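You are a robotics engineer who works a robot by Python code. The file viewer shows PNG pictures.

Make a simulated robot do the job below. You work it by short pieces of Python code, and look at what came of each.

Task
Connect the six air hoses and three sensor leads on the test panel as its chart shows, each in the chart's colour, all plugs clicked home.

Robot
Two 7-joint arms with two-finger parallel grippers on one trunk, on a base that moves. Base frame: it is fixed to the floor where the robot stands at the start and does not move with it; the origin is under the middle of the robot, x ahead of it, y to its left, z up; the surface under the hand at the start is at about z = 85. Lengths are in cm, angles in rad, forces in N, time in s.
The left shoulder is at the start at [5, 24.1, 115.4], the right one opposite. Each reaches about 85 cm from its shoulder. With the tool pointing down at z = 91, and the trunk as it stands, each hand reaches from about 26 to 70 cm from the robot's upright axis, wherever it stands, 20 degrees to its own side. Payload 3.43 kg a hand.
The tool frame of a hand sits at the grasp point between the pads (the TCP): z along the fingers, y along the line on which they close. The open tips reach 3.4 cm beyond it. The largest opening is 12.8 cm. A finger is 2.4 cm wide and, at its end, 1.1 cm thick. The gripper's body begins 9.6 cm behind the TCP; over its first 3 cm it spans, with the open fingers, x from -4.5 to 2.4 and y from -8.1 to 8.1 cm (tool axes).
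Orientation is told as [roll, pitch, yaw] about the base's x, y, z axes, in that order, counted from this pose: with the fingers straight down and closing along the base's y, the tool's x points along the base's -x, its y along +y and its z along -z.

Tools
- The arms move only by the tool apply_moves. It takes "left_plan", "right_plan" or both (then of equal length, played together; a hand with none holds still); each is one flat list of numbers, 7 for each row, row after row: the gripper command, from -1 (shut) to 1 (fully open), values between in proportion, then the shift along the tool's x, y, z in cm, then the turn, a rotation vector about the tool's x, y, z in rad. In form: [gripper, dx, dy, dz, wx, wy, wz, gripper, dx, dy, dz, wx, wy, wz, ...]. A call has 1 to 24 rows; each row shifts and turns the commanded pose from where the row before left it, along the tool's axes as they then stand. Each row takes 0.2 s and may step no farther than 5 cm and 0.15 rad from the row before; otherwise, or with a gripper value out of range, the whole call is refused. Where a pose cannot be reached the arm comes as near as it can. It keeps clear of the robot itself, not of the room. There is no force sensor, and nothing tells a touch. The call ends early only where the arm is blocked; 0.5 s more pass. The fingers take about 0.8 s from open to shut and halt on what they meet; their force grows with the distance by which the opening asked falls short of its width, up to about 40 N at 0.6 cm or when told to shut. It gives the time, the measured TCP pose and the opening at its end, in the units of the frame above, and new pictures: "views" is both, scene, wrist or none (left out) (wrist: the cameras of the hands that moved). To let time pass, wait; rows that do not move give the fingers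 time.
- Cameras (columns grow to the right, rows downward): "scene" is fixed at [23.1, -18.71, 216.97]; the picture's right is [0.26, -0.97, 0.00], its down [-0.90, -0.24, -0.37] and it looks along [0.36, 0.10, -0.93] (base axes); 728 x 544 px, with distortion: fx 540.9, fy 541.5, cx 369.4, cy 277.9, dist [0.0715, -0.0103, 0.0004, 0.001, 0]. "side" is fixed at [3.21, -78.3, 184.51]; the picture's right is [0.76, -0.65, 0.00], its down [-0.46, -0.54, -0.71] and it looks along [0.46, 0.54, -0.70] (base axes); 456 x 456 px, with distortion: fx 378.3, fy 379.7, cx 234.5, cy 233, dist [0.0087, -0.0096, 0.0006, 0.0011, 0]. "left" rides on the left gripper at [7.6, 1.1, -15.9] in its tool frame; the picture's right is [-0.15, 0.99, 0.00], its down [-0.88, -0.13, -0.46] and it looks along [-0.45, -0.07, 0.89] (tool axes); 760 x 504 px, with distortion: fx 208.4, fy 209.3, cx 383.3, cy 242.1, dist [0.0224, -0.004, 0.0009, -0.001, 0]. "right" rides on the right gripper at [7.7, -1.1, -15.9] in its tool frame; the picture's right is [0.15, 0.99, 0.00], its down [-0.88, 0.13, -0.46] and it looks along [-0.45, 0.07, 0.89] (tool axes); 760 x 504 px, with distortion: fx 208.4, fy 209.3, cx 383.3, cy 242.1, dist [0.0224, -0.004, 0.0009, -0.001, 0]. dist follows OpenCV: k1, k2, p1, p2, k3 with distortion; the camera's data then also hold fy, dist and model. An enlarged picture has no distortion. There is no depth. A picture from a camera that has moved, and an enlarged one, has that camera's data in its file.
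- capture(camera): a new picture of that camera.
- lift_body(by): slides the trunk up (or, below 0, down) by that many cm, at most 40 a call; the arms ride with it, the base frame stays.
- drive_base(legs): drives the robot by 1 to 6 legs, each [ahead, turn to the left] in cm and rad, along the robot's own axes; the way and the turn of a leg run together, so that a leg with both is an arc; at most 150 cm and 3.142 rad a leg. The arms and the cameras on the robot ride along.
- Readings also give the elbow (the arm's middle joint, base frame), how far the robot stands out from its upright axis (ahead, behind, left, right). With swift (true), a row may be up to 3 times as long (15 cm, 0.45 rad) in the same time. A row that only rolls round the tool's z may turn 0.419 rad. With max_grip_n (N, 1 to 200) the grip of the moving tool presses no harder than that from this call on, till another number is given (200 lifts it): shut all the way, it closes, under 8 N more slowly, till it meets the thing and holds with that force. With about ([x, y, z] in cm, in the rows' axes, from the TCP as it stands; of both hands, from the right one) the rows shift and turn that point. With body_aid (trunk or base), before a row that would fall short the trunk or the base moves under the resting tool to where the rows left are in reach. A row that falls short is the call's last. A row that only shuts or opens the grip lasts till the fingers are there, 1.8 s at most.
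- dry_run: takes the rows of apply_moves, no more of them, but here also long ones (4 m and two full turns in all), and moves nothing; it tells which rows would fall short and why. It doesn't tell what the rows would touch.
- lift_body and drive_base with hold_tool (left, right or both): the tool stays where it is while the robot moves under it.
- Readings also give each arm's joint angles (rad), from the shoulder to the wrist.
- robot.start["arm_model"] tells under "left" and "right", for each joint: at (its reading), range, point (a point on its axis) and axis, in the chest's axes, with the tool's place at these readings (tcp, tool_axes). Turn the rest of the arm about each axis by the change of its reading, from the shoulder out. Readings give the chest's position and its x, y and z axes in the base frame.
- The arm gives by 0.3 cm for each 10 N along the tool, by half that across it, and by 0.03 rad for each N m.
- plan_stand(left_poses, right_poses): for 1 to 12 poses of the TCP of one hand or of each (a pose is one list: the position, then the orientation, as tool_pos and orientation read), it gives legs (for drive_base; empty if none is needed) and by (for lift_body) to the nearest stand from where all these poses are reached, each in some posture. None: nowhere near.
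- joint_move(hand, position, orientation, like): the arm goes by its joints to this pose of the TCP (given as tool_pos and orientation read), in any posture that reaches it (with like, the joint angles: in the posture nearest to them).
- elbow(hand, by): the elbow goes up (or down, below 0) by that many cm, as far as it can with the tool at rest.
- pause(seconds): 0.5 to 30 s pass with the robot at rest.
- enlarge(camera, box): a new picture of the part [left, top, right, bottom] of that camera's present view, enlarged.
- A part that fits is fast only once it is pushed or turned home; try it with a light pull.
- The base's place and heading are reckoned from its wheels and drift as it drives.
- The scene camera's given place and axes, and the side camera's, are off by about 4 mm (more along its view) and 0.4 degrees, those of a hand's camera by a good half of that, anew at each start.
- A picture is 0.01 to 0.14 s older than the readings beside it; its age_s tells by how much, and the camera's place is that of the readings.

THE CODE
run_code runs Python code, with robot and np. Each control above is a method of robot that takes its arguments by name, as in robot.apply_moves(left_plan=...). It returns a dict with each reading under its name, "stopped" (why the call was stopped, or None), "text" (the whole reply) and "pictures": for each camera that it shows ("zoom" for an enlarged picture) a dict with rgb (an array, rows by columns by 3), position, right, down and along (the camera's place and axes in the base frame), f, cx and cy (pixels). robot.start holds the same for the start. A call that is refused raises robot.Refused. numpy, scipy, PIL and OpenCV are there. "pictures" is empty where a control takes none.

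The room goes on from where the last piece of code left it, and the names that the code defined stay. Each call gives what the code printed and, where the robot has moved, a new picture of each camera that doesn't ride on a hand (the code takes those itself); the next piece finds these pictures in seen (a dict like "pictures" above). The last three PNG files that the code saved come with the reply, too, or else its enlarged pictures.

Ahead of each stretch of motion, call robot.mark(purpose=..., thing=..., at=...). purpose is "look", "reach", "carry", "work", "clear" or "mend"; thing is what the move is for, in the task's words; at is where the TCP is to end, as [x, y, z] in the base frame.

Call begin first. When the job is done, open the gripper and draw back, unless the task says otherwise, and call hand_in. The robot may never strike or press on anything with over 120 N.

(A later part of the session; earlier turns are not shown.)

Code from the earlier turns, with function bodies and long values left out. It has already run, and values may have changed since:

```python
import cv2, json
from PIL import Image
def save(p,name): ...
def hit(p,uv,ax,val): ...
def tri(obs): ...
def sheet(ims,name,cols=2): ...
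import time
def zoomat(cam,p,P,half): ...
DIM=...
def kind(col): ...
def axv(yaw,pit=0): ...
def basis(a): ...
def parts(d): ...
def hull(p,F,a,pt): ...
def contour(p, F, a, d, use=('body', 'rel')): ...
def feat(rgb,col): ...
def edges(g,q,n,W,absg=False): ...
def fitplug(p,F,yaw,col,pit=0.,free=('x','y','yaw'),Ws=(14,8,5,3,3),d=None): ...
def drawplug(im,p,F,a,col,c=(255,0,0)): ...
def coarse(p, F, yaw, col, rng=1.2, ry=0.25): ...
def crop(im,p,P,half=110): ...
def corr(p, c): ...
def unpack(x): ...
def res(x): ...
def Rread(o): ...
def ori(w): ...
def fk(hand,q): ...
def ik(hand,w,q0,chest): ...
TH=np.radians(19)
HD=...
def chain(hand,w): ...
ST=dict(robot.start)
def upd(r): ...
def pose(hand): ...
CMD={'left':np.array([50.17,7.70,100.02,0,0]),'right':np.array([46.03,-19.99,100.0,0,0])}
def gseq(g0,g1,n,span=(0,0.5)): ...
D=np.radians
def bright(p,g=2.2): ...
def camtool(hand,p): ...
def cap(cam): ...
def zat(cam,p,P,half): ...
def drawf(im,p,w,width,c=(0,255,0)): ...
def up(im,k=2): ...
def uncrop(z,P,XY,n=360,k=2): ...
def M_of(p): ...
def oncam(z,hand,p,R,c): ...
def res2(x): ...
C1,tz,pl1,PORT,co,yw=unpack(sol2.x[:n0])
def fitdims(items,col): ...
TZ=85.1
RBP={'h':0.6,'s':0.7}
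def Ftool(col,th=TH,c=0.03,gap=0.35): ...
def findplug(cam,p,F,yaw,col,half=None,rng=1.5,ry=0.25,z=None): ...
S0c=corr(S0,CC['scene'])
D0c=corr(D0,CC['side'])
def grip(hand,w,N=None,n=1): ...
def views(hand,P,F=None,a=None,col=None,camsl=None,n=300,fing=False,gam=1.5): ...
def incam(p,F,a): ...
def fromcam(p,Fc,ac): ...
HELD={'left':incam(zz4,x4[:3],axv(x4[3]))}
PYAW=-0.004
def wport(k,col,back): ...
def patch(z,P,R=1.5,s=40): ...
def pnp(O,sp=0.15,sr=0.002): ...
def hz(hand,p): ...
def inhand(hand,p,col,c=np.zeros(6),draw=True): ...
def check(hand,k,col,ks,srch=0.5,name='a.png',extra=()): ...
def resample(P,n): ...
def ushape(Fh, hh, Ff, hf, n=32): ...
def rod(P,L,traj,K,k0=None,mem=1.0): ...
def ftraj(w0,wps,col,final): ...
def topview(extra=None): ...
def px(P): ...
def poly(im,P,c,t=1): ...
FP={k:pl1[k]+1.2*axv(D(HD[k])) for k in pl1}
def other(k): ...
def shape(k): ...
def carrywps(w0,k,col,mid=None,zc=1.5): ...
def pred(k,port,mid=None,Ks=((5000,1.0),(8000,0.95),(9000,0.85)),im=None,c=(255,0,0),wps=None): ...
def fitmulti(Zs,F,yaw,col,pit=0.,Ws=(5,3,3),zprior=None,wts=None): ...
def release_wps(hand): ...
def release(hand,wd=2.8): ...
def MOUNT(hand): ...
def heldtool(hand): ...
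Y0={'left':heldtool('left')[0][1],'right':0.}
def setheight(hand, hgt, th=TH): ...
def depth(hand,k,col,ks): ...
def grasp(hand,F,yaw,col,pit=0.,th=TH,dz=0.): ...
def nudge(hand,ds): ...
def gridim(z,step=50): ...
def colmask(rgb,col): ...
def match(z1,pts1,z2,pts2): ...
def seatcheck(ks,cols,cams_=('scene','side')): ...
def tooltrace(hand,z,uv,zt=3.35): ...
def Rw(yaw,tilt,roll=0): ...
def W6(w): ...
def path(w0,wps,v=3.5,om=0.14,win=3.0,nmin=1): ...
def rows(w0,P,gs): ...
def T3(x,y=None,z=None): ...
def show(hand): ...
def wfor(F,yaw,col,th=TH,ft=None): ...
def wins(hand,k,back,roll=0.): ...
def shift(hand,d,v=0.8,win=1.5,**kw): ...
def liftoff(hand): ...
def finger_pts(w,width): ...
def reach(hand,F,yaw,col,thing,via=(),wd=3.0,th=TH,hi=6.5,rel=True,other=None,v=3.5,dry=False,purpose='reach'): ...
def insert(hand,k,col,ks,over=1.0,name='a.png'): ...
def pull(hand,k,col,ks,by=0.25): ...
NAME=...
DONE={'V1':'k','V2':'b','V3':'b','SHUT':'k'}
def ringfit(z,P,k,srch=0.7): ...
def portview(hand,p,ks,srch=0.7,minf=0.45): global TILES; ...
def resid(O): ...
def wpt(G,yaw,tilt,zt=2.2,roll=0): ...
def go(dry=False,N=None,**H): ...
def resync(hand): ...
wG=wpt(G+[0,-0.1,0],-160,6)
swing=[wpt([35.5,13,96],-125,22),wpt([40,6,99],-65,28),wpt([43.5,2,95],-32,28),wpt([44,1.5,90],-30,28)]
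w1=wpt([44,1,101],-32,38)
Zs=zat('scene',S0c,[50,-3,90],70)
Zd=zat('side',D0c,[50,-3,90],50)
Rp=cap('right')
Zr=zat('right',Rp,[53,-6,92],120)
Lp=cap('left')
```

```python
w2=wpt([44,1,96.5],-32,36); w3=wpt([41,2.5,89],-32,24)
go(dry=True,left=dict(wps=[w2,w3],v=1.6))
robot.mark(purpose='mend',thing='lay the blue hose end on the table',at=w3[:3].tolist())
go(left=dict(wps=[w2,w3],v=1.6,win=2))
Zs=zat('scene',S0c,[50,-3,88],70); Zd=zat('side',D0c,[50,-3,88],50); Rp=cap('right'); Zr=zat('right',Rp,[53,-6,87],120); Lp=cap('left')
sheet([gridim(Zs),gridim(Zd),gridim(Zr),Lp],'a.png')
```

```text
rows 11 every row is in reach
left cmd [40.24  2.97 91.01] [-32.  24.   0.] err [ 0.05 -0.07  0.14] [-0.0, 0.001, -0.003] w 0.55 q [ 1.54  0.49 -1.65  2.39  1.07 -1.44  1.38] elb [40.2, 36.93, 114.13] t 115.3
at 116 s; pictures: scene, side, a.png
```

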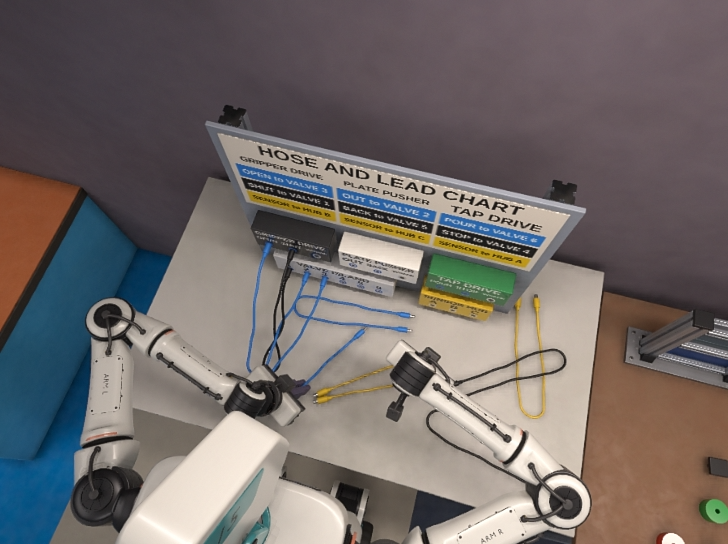

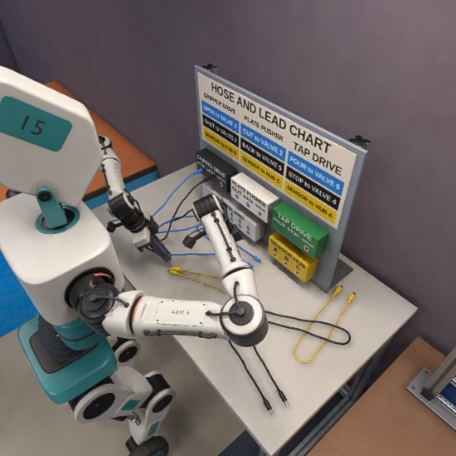

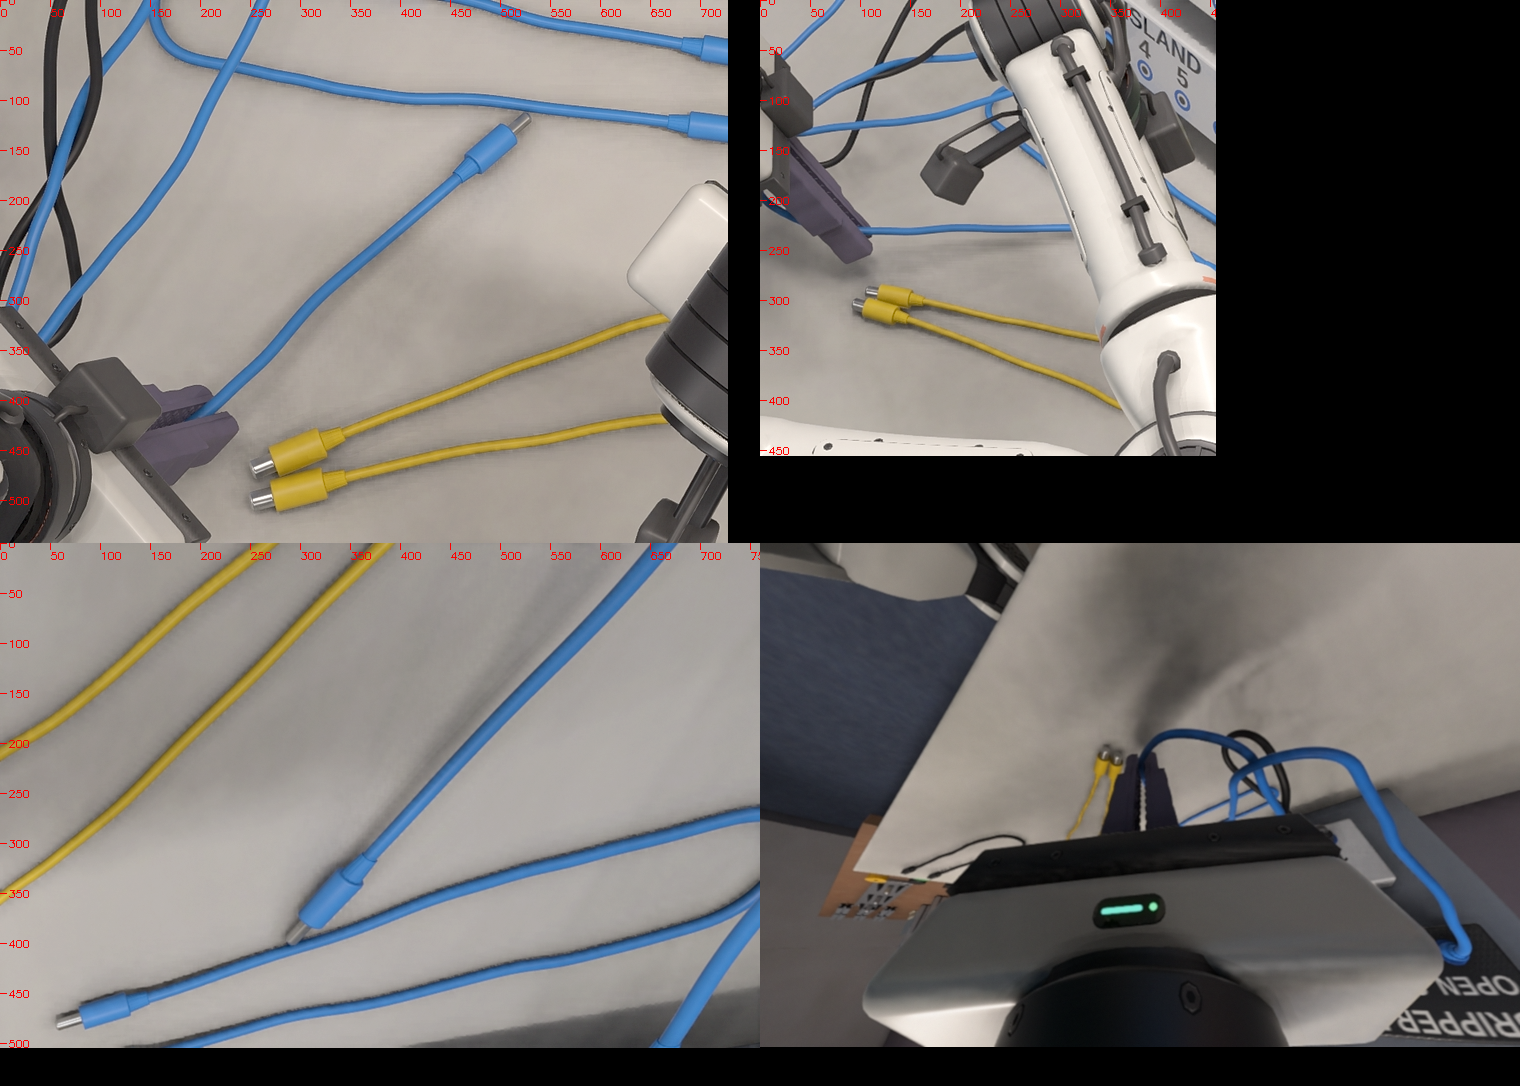

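```python
robot.mark(purpose='clear',thing='blue hose',at=[42,30,104])
grip('left',3.0,N=200)
Zs=zat('scene',S0c,[50,-3,88],70); Zd=zat('side',D0c,[50,-3,88],50); Rp=cap('right'); Zr=zat('right',Rp,[53,-6,87],120); Lp=cap('left')
sheet([gridim(Zs),gridim(Zd),gridim(Zr),Lp],'a.png')
```

```text
left cmd [40.24  2.97 91.01] [-32.  24.   0.] err [ 0.05 -0.07  0.15] [-0.0, 0.001, -0.003] w 3.05 q [ 1.54  0.49 -1.65  2.39  1.07 -1.44  1.38] elb [40.2, 36.93, 114.13] t 116.3
at 116 s; pictures: scene, side, a.png
```

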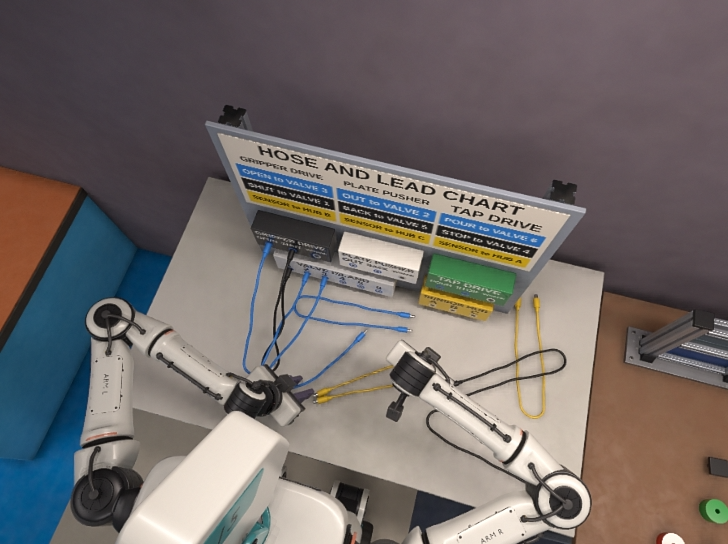

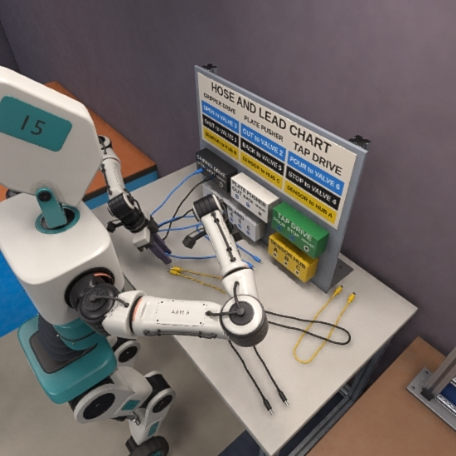

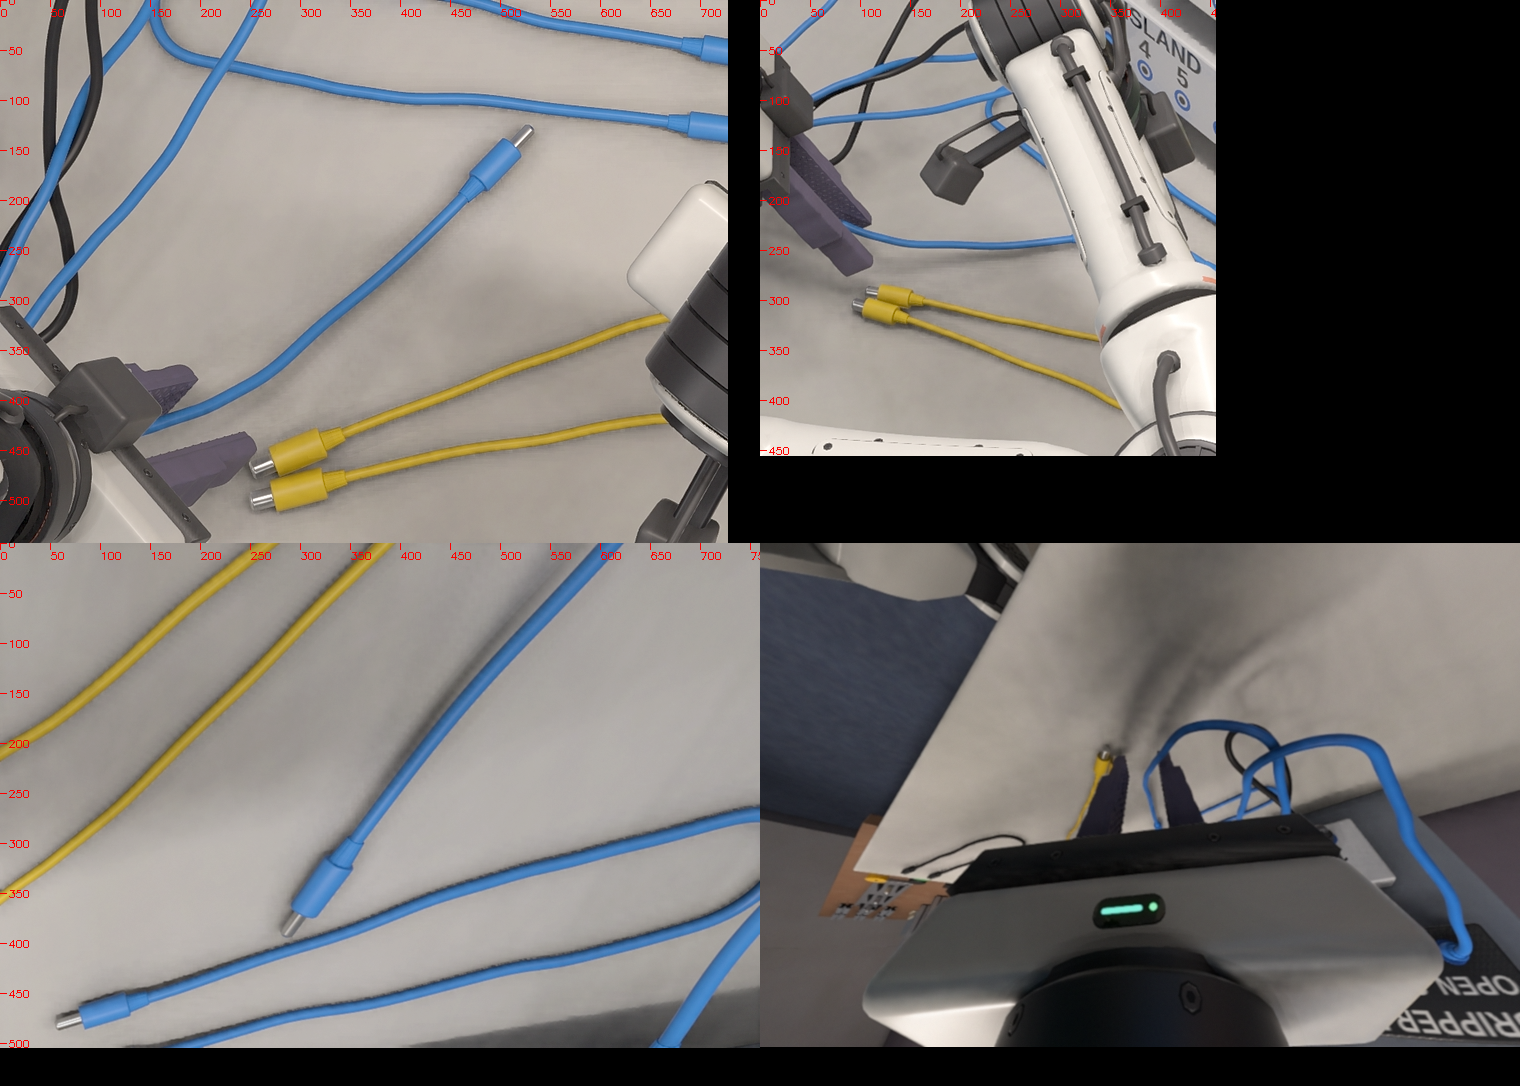

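```python
x,im,zz=findplug('scene',S0c,hit(Zs,(513,146),2,85.7),D(-28),'b',rng=1.0); F=x[:3]; h=x[3]
LP=np.array([40,32,104,0,D(5),0])
oth=dict(left=dict(wps=[(CMD['left']+T3(-1,0.7,6),2.5),[41,9,105,D(-25),D(18),0],LP],win=2.5))
wg=wfor([F[0],F[1],TZ+0.6],h,'b')
H=dict(right=dict(wps=[[54,-13,99,h,TH,0],wg+T3(0,0,6),(wg+T3(0,0,3.3),2)],g=2.8,v=2.5,win=2.5,late=True),**oth)
go(dry=True,**H)
robot.mark(purpose='reach',thing='blue hose plug for OUT',at=wg[:3].tolist())
go(**H)
Rp=cap('right'); x,im,zz=findplug('right',Rp,F,h,'b',rng=1.2); print('prior',F,np.degrees(h)); Lp=cap('left')
xm,ims=fitmulti([zz,Zr],x[:3],x[3],'b')
sheet([Rp,im,Lp,zat('side',D0c,F,38)],'a.png')
```

```text
scene plug [58.31 -7.71 85.7 ] -28.1 res 0.11
rows 15 every row is in reach
right cmd [56.02 -6.49 92.04] [-28.13  19.     0.  ] err [-0.03  0.21 -0.02] [-0.006, -0.001, 0.001] w 2.85 q [ 1.62  0.31 -1.66  1.7   1.29 -1.59  1.89] elb [41.9, -31.69, 116.64] t 119.8
left cmd [ 40.  32. 104.] [0. 5. 0.] err [ 0.23 -0.11  0.16] [0.002, 0.006, -0.003] w 3.04 q [ 1.75  1.35 -1.3   2.25  1.82 -1.84  0.94] elb [20.59, 53.89, 117.72] t 119.8
right plug [56.92 -8.57 85.7 ] -43.4 res 0.2
prior [58.31 -7.71 85.7 ] -28.131931019097962
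multi [57.58 -8.41 86.46] [-47.55  22.26] off cm [[-0.59, -0.47], [0.27, 0.03]]
at 120 s; pictures: scene, side, a.png
```

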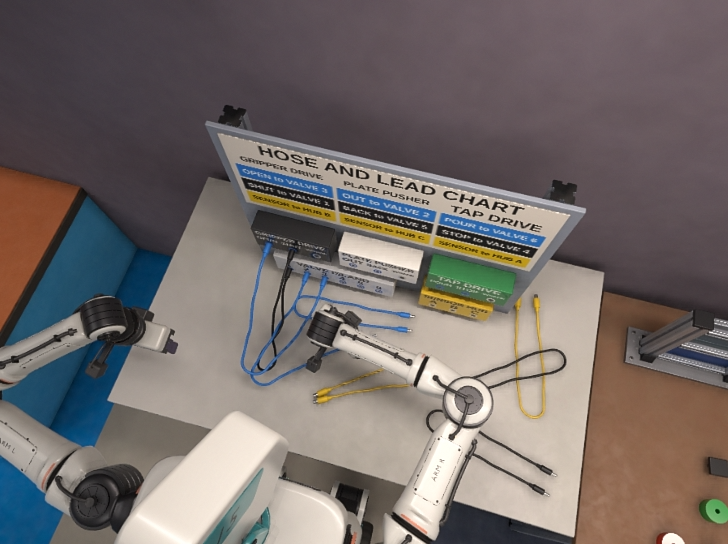

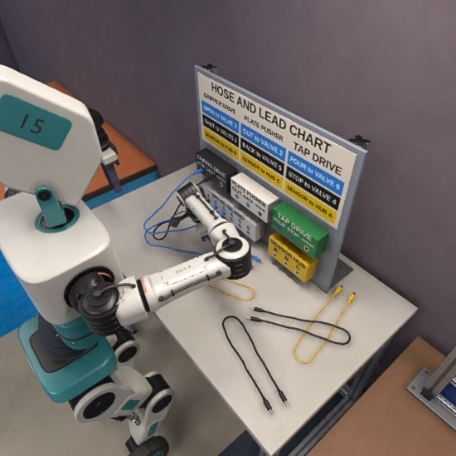

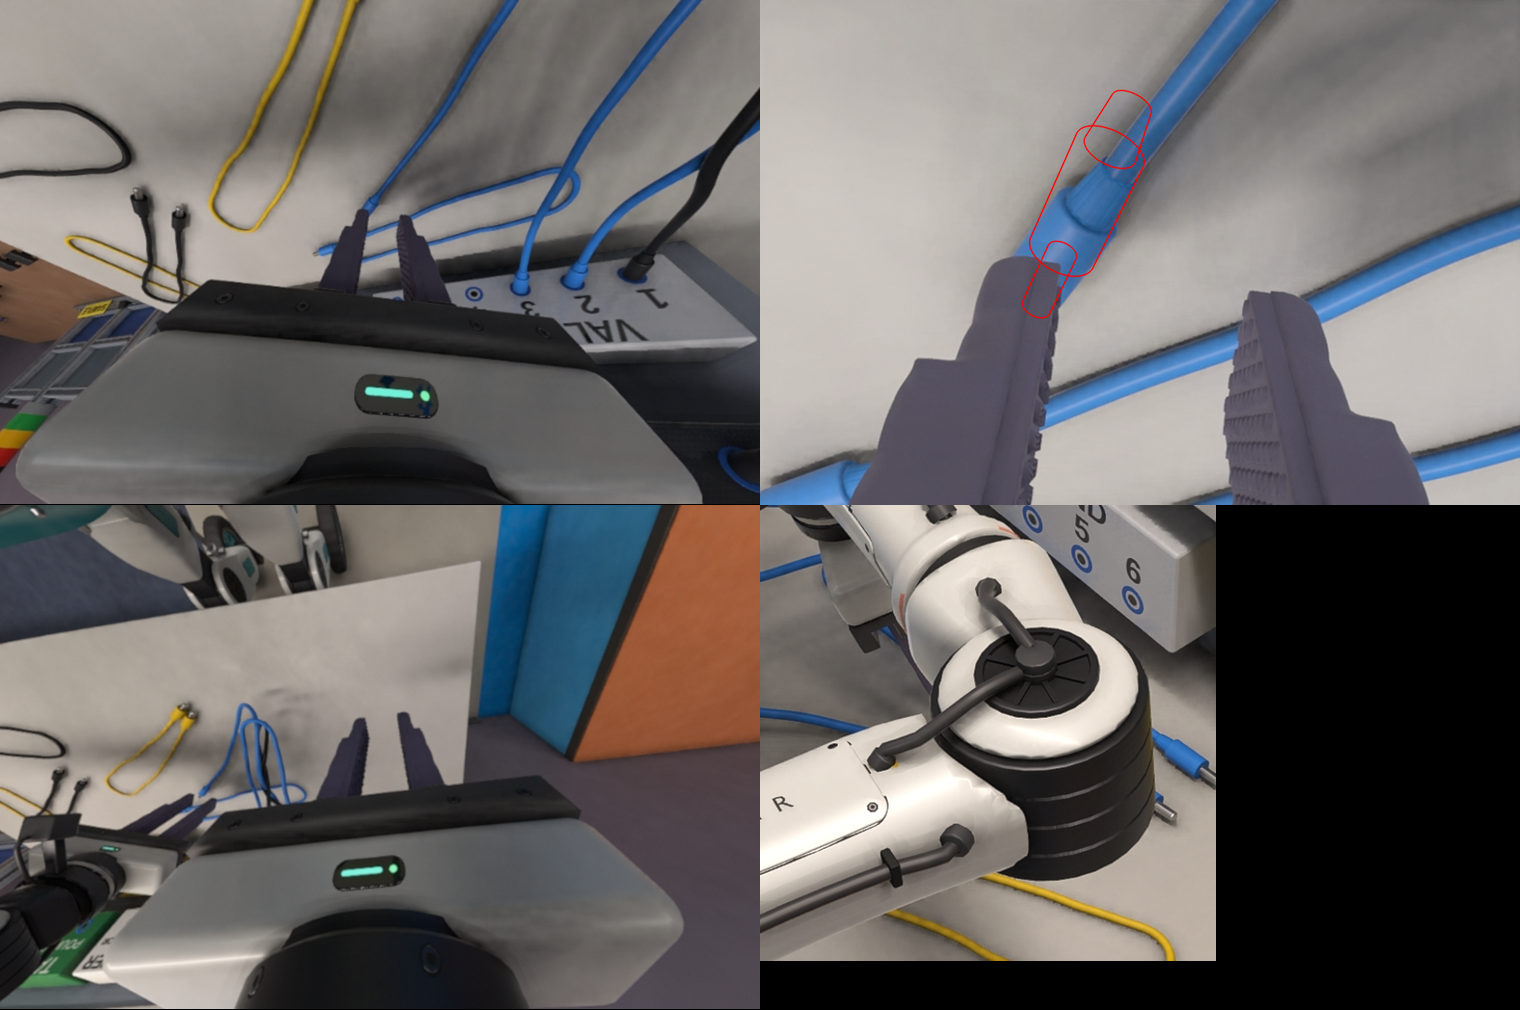

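```python
Rr=hit(zz,(1088-760,213),2,85.75); Re=hit(zz,(1117-760,170),2,85.75); a=(Rr-Re)/np.linalg.norm(Rr-Re); h=np.arctan2(a[1],a[0]); F=Rr+2.35*a; print(F,np.degrees(h))
x,im,zz=findplug('right',Rp,F,h,'b',rng=0.5,ry=0.19)
zl_=zat('left',Lp,x[:3],63)
xm,ims=fitmulti([zz,zl_],x[:3],x[3],'b'); sheet([im]+ims,'a.png',3)
```

```text
[57.75 -9.6  85.75] -50.690843792390396
right plug [57.69 -9.69 85.7 ] -53.2 res 0.13
multi [57.71 -9.52 85.72] [-53.09  -0.44] off cm [[-0.17, 0.01], [0.09, 0.06]]
at 120 s; pictures: none, as the robot has not moved
```

View /workdir/runs/start0/a.png

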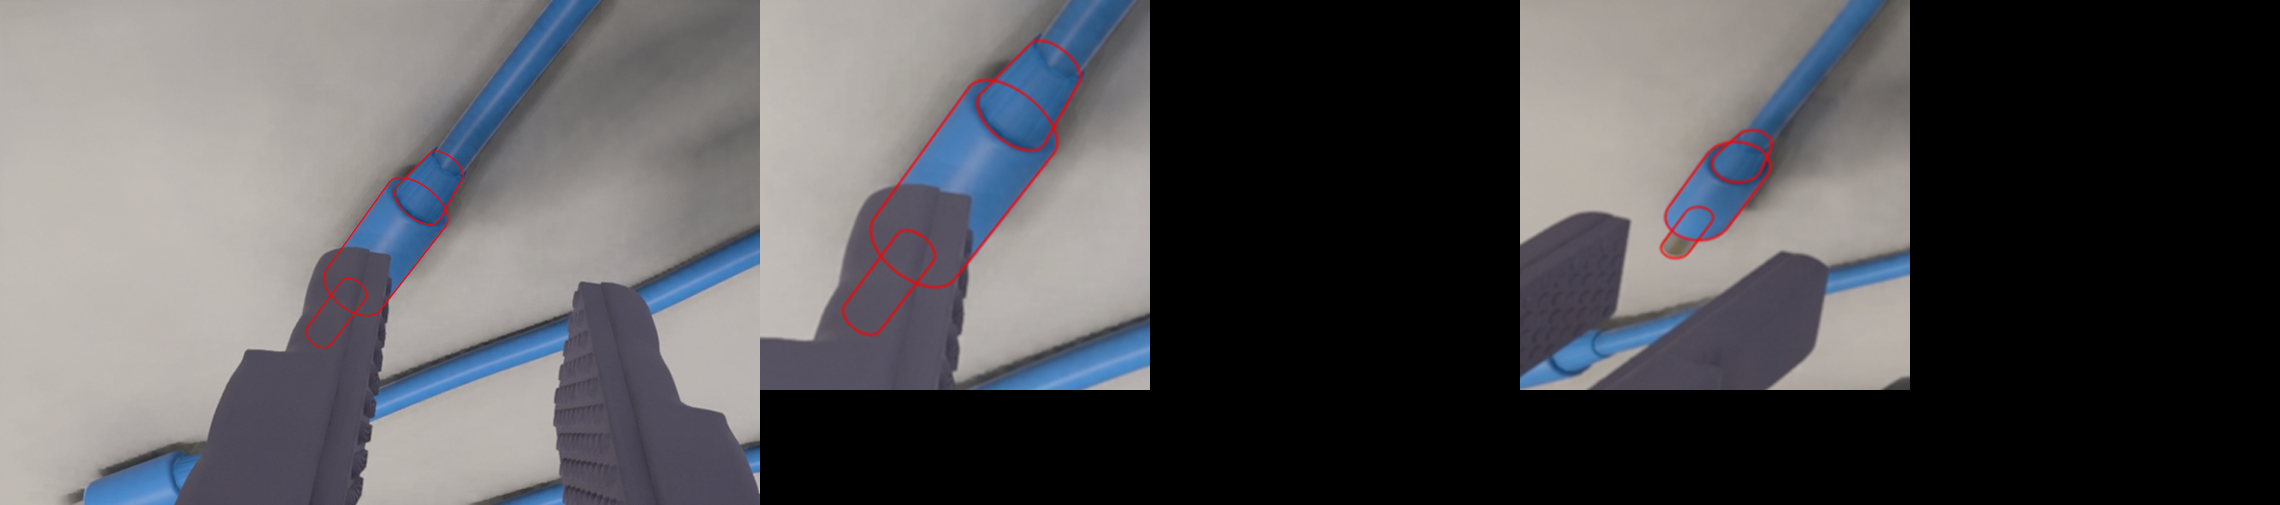

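```python
def grasp(hand,F,yaw,col,pit=0.,th=TH,dz=0.,gap=0.35,close=True):
    wg=wfor([F[0],F[1],TZ+RBP[kind(col)]+dz],yaw,col,th,Ftool(col,th,gap=gap)); wg[3]+=2*np.pi*np.round((CMD[hand][3]-wg[3])/(2*np.pi))
    d=wg-CMD[hand]; wps=[wg]
    if np.linalg.norm(d[:2])>0.5 or abs(d[3])>0.08: wps=[wg+T3(0,0,2.3),wg]
    go(**{hand:dict(wps=wps,v=1.5,win=1.6)}); ez=ST[hand+'_tool_pos'][2]-wg[2]
    p=cap(hand); zz=hz(hand,p); F0=np.array(F,float)
    F1,h1=coarse(zz,F0,yaw,col,0.6,0.07); x,e=fitplug(zz,F1,h1,col,pit=pit,Ws=(5,3,3)); print('at grasp',x[:3]-F0,np.degrees(x[3]-yaw),e)
    Fc,ac=incam(zz,x[:3],axv(x[3],pit)); t,M=MOUNT(hand); Ft=t+M@Fc; at=M@ac; print('in tool',Ft,at,'nominal',Ftool(col,th))
    global GIM; GIM=drawplug(bright(zz,1.4),zz,x[:3],axv(x[3],pit),col)
    if np.linalg.norm(x[:2]-F0[:2])>0.45 or abs(x[3]-yaw)>0.12:
        Image.fromarray(GIM).save('a.png'); raise RuntimeError('plug not where expected')
    u=np.array([-np.sin(th),0,-np.cos(th)]); hn=u@Ftool(col,th)+(F0[2]-TZ-RBP[kind(col)]-dz); hg=0.55*hn+0.25*(u@Ft)+0.2*(hn-ez)
    HELD[hand]=(Fc,ac); setheight(hand,hg,th); Ft=t+M@HELD[hand][0]
    Ft[1]=Y0[hand]; at[1]=0; at/=np.linalg.norm(at); HELD[hand]=(M.T@(Ft-t),M.T@at); print('held',Ft)
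    grip(hand,0); wd=ST[hand+'_width']; ims=inhand(hand,cap(hand),col); sheet(ims,'b.png',2)
    if abs(wd-(2*RBP[kind(col)]-0.07))>0.15: raise RuntimeError('odd grip width')
    return ims
def carry(hand,k,col,wps,roll=0.,back=2.5,ks=None,v=3.5,last=(-2.0,0,0.8)):
    pre=wins(hand,k,back-(1.42-DIM[kind(col)]['Lt']),roll); W=list(wps)+[pre+T3(*last),(pre,1.5)]
    n=len(path(CMD[hand],W,v,0.148,2.2)); PP=path(CMD[hand],W+[wins(hand,k,-1.2,roll)],v,0.148,2.2); sel=np.unique(np.round(np.linspace(0,len(PP)-1,min(len(PP),24))).astype(int))
    t=robot.dry_run(**{hand+'_plan':rows(CMD[hand],PP[sel],np.zeros(len(sel)))})['text']; print('rows',n,t)
    if 'every row' not in t: raise RuntimeError('out of reach')
    robot.mark(purpose='carry',thing={'b':'blue hose','k':'black hose','y':'yellow sensor lead'}[col]+' plug to '+NAME[k],at=wins(hand,k,0,roll)[:3].tolist())
    go(**{hand:dict(wps=W,v=v,om=0.148,win=2.2)})
    F,a,p,O=check(hand,k,col,ks or near(k,True)); save(p,'c.png'); resid(O); return F
def near(k,own=False,r=24): return [j for j in PORT if abs(PORT[j][1]-PORT[k][1])<r and (own or j!=k)]
grasp('right',[57.7,-9.6,85.7],D(-53),'b')
w0=CMD['right']
carry('right','OUT','b',[(w0+T3(0,0,4),2.2),[57,-5,102,D(-22),TH,0]],v=2.6,last=(-2.5,0,0))
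```

```text
right cmd [56.14 -7.53 88.74] [-53.  19.   0.] err [-0.   -0.06  0.05] [-0.003, -0.002, 0.004] w 2.85 q [ 1.55  0.25 -1.69  1.57  1.29 -1.66  2.25] elb [42.39, -29.59, 114.54] t 121.5
at grasp [ 0.17 -0.27  0.  ] -0.25985112183600595 0.7052438615140366
in tool [-1.74 -0.06  3.91] [-0.95 -0.01  0.33] nominal [-1.46  0.    3.71]
held [-1.7   0.07  3.83]
right cmd [56.14 -7.53 88.74] [-53.  19.   0.] err [-0.   -0.08  0.04] [-0.003, -0.002, 0.004] w 1.15 q [ 1.55  0.25 -1.69  1.57  1.29 -1.66  2.25] elb [42.39, -29.59, 114.54] t 122.3
rows 12 every row is in reach
right cmd [ 62.64  -2.85 107.14] [-0.23 19.05  0.  ] err [-0.03  0.09  0.01] [-0.0, -0.002, -0.006] w 1.15 q [ 1.81  0.22 -1.46  1.35  1.46 -1.64  1.13] elb [41.62, -29.06, 123.02] t 125.2
used {'OPEN': 0.65, 'SHUT': 0.67, 'GS': 1.0, 'OUT': 0.58, 'BACK': 1.0, 'PS': 1.0, 'POUR': 1.0, 'V1': 0.67, 'V2': 0.68, 'V3': 0.67, 'V4': 1.0, 'V5': 1.0, 'V6': 1.0, 'A': 1.0} c [-0.2   0.07  0.13] [ 0.11  0.07 -0.05]
plug-port (pnp) [-2.41 -0.01  0.01] axis [ 1.   -0.01  0.  ] (stated) [-2.54  0.15  0.07]
{'OPEN': [0.01, 0.0], 'SHUT': [0.01, 0.0], 'GS': [0.05, -0.02], 'OUT': [0.01, -0.01], 'BACK': [-0.0, -0.0], 'PS': [0.01, -0.03], 'POUR': [-0.01, 0.0], 'V1': [-0.0, 0.01], 'V2': [-0.01, 0.0], 'V3': [-0.0, 0.02], 'V4': [-0.03, 0.01], 'V5': [-0.01, 0.01], 'V6': [0.0, 0.02], 'A': [-0.01, -0.05]}
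at 125 s; pictures: scene, side, b.png, a.png, c.png
```

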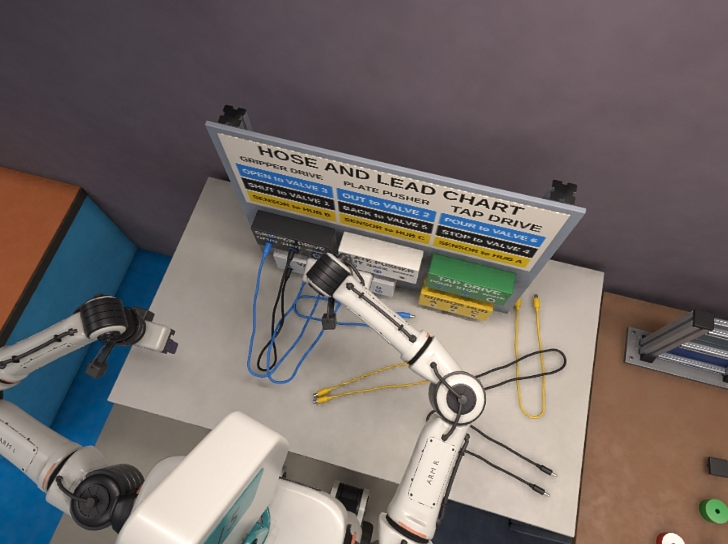

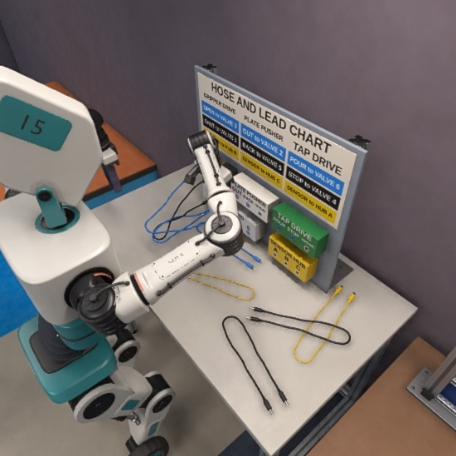

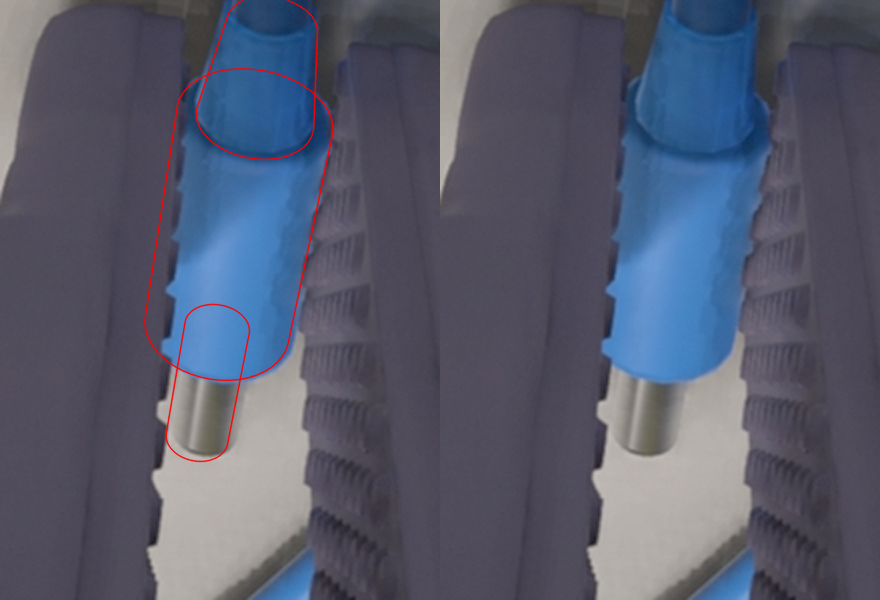

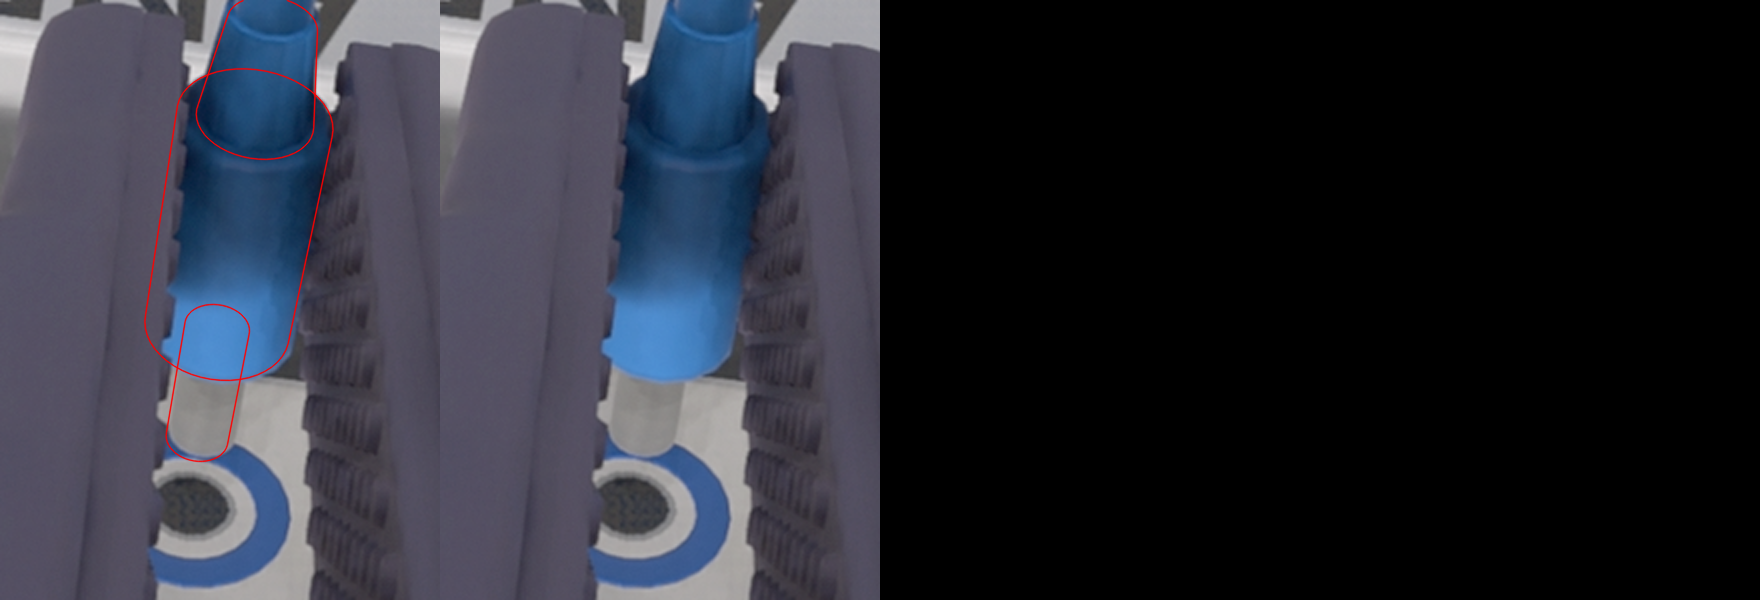

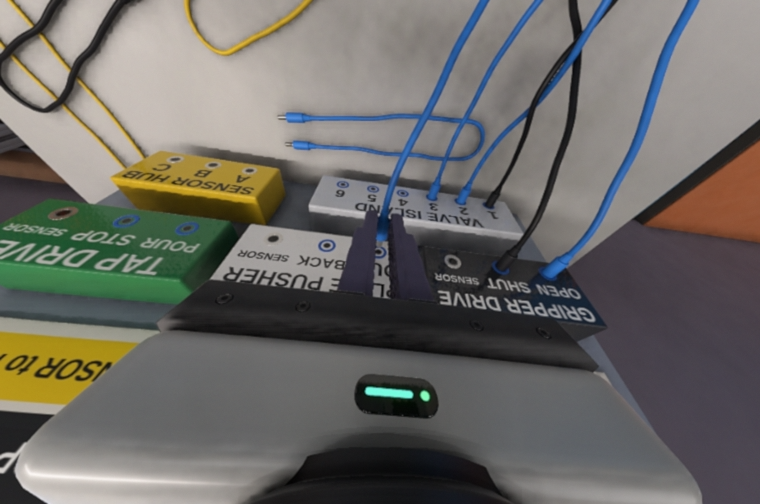

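```python
def nudgey(hand,dy):
    t,M=MOUNT(hand); Fc,ac=HELD[hand]; HELD[hand]=(Fc+M.T@[0,dy,0],ac)
nudgey('right',0.035)
def finish(hand,k,col,over=1.0,lim=-0.11):
    ks=near(k); r=insert(hand,k,col,ks,over=over)
    if r is False or r<lim: raise RuntimeError('not seated')
    d,i=pull(hand,k,col,ks)
    if d<r-0.08: raise RuntimeError('came out in the pull')
    DONE[k]=col
finish('right','OUT','b')
top=topview(); Image.fromarray(top).save('c.png')
```

```text
offset [ 2.4  -0.03 -0.02]
right cmd [ 64.28  -2.87 107.12] [-0.23 19.05  0.  ] err [-0.24  0.14 -0.13] [0.0, 0.006, -0.002] w 1.15 q [ 1.8   0.19 -1.46  1.27  1.45 -1.63  1.07] elb [41.54, -27.94, 122.64] t 126.5
entered [-0.95  0.02 -0.03]
right cmd [ 66.05  -2.88 107.12] [-0.23 19.05  0.  ] err [-0.95  0.13  0.03] [-0.004, 0.023, 0.001] w 1.15 q [ 1.8   0.15 -1.46  1.17  1.46 -1.64  1.01] elb [41.91, -27.13, 122.71] t 127.7
plug-port [ 0.04  0.05 -0.03] on axis [0.013, 0.045, 0.0]
right cmd [ 64.8   -2.88 107.12] [-0.23 19.05  0.  ] err [ 0.3   0.17 -0.14] [0.002, -0.006, -0.002] w 1.15 q [ 1.8   0.18 -1.46  1.24  1.44 -1.62  1.05] elb [41.64, -27.7, 122.48] t 128.8
plug-port [ 0.03  0.05 -0.05] on axis [-0.018, 0.047, 0.0]
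at 129 s; pictures: scene, side, a.png, c.png
```

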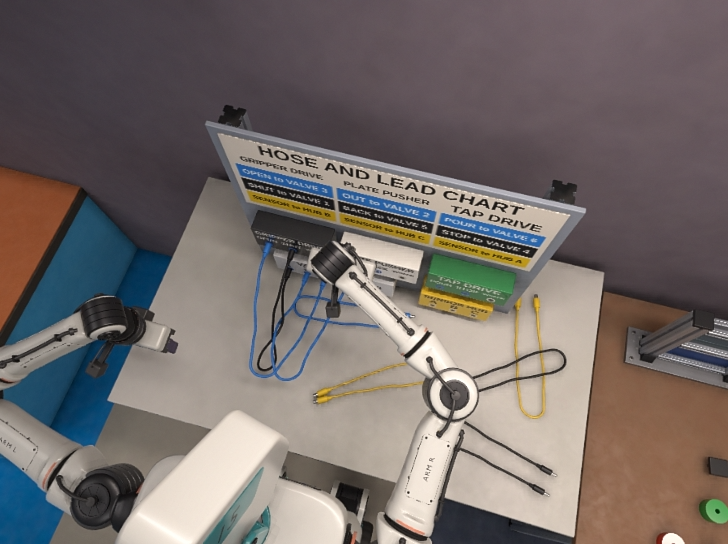

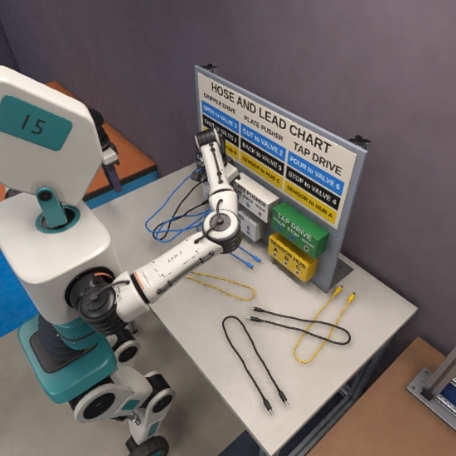

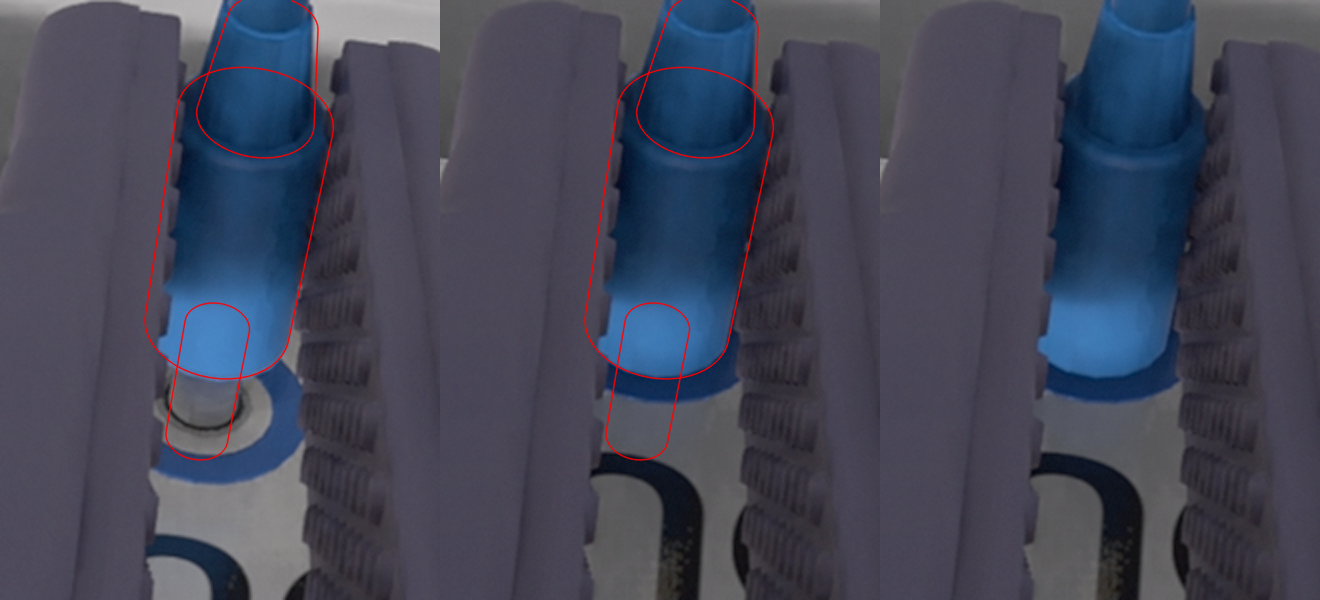

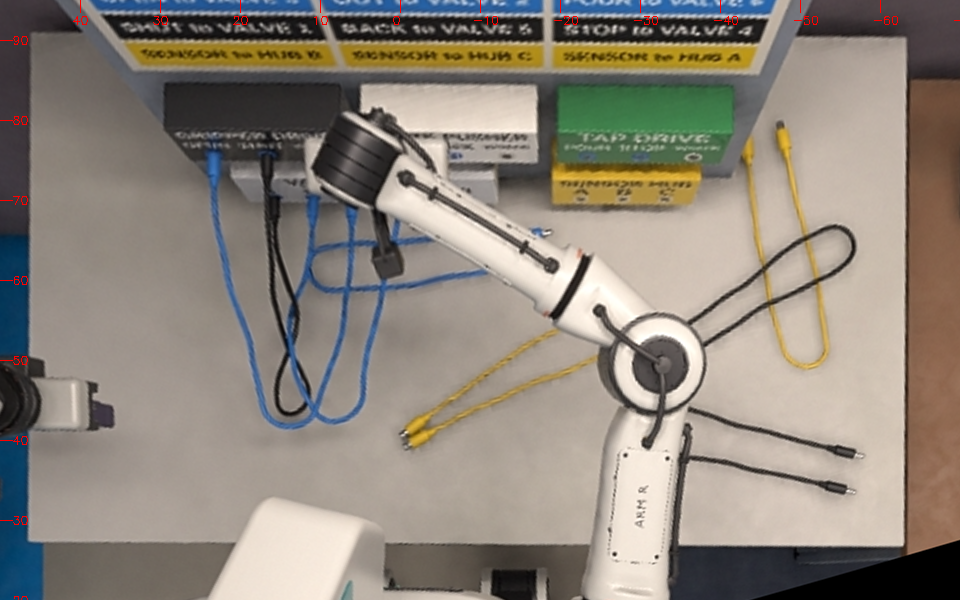

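```python
def ftraj(w0,wps,col,final):
    W=np.vstack([W6(w0),path(w0,list(wps)+[final],v=2.0,om=0.11,win=3)]); return [(*(w[:3]+Rw(*w[3:])@Ftool(col)),w[3]) for w in W]
def wnom(k,col,back,roll=0.): return np.r_[PORT[k]-back*axv(PYAW)-Rw(PYAW,TH,roll)@Ftool(col),PYAW,TH,roll]
PAR=((4500,1.0),(6000,0.97),(7500,0.93))
def simul(U,L,w0,wps,port,col,par=PAR):
    tr=ftraj(w0,wps,col,wnom(port,col,0)); return [rod(U,L,tr,K*(0.55 if col=='y' else 1),mem=m) for K,m in par]
def drawsim(im,Hs,U=None,c=(255,0,0)):
    if U is not None: poly(im,U,(255,255,255))
    for H in Hs: poly(im,H[-1],c); cv2.circle(im,tuple(px(H[-1][-1]).astype(int)),4,c,-1)
    return im
def search(U,L,F,h,port,col,score,boxes,n=40,seed=0,zc=96.):
    rng=np.random.default_rng(seed); w0=wfor(F,h,col); out=[]
    for i in range(n):
        fr=np.sort(rng.uniform(0,1,len(boxes)))[::-1]
        mids=[np.array([rng.uniform(b[0],b[1]),rng.uniform(b[2],b[3]),zc,h*f,TH,0]) for b,f in zip(boxes,fr)]
        wps=[w0+T3(0,0,3)]+mids+[wnom(port,col,4.5)+T3(0,0,0.8)]; Hs=simul(U,L,w0,wps,port,col,PAR[1:2])
        ln=np.linalg.norm(np.diff(np.array([w[:2] for w in wps]),axis=0),axis=1).sum()
        out.append((score(Hs[0])+0.08*ln,wps))
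    out.sort(key=lambda o:o[0]); res=[]
    for s,wps in out[:4]:
        Hs=simul(U,L,w0,wps,port,col); res.append((np.mean([score(H) for H in Hs]),wps,Hs))
    res.sort(key=lambda o:o[0]); return res
def boxscore(x0,x1,y0,y1):
    def f(H):
        p=H[-1][-1]; mx=min(h[:,0].min() for h in H)
        return max(x0-p[0],0,p[0]-x1)+max(y0-p[1],0,p[1]-y1)+1.5*max(31-mx,0)
    return f
t=time.time(); ims=[]; RES={}
for k,port,sc,boxes in (('kR1','V4',boxscore(34,56,-45,-15),[(42,61,-32,-12),(48,61,-18,0)]),('kR2','V4',boxscore(34,56,-45,-15),[(40,61,-32,-12),(45,61,-18,0)]),
                        ('kN1','V5',boxscore(40,58,-45,-15),[(40,60,-56,-30),(48,61,-35,-8)]),('kN1','V4',boxscore(36,56,-45,-22),[(40,60,-56,-30),(48,61,-35,-4)])):
    U,L=shape(k); r=search(U,L,FP[k],D(HD[k]),port,'k',sc,boxes,n=30); RES[k,port]=r
    print(k,port,round(r[0][0],1),[np.r_[w[:2],np.degrees(w[3])].round(0).tolist() for w in r[0][1]],[H[-1][-1].round(0).tolist() for H in r[0][2]],round(time.time()-t))
    ims.append(drawsim(top.copy(),r[0][2],U)[120:600,200:930])
sheet(ims,'a.png',2)
```

```text
kR1 V4 0.0 [[52.0, -33.0, 123.0], [55.0, -13.0, 108.0], [60.0, -5.0, 100.0], [61.0, 0.0, -0.0]] [[37.0, -30.0], [36.0, -30.0], [35.0, -30.0]] 12
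kR2 V4 5.4 [[49.0, -35.0, 126.0], [42.0, -20.0, 51.0], [50.0, -6.0, 25.0], [61.0, 0.0, -0.0]] [[62.0, -22.0], [60.0, -23.0], [59.0, -24.0]] 25
kN1 V5 0.0 [[39.0, -54.0, -103.0], [53.0, -31.0, -91.0], [60.0, -15.0, -84.0], [61.0, -4.0, -0.0]] [[44.0, -37.0], [47.0, -32.0], [48.0, -29.0]] 38
kN1 V4 0.0 [[39.0, -54.0, -103.0], [53.0, -31.0, -91.0], [60.0, -12.0, -84.0], [61.0, 0.0, -0.0]] [[45.0, -34.0], [48.0, -29.0], [48.0, -25.0]] 52
at 129 s; pictures: a.png
```

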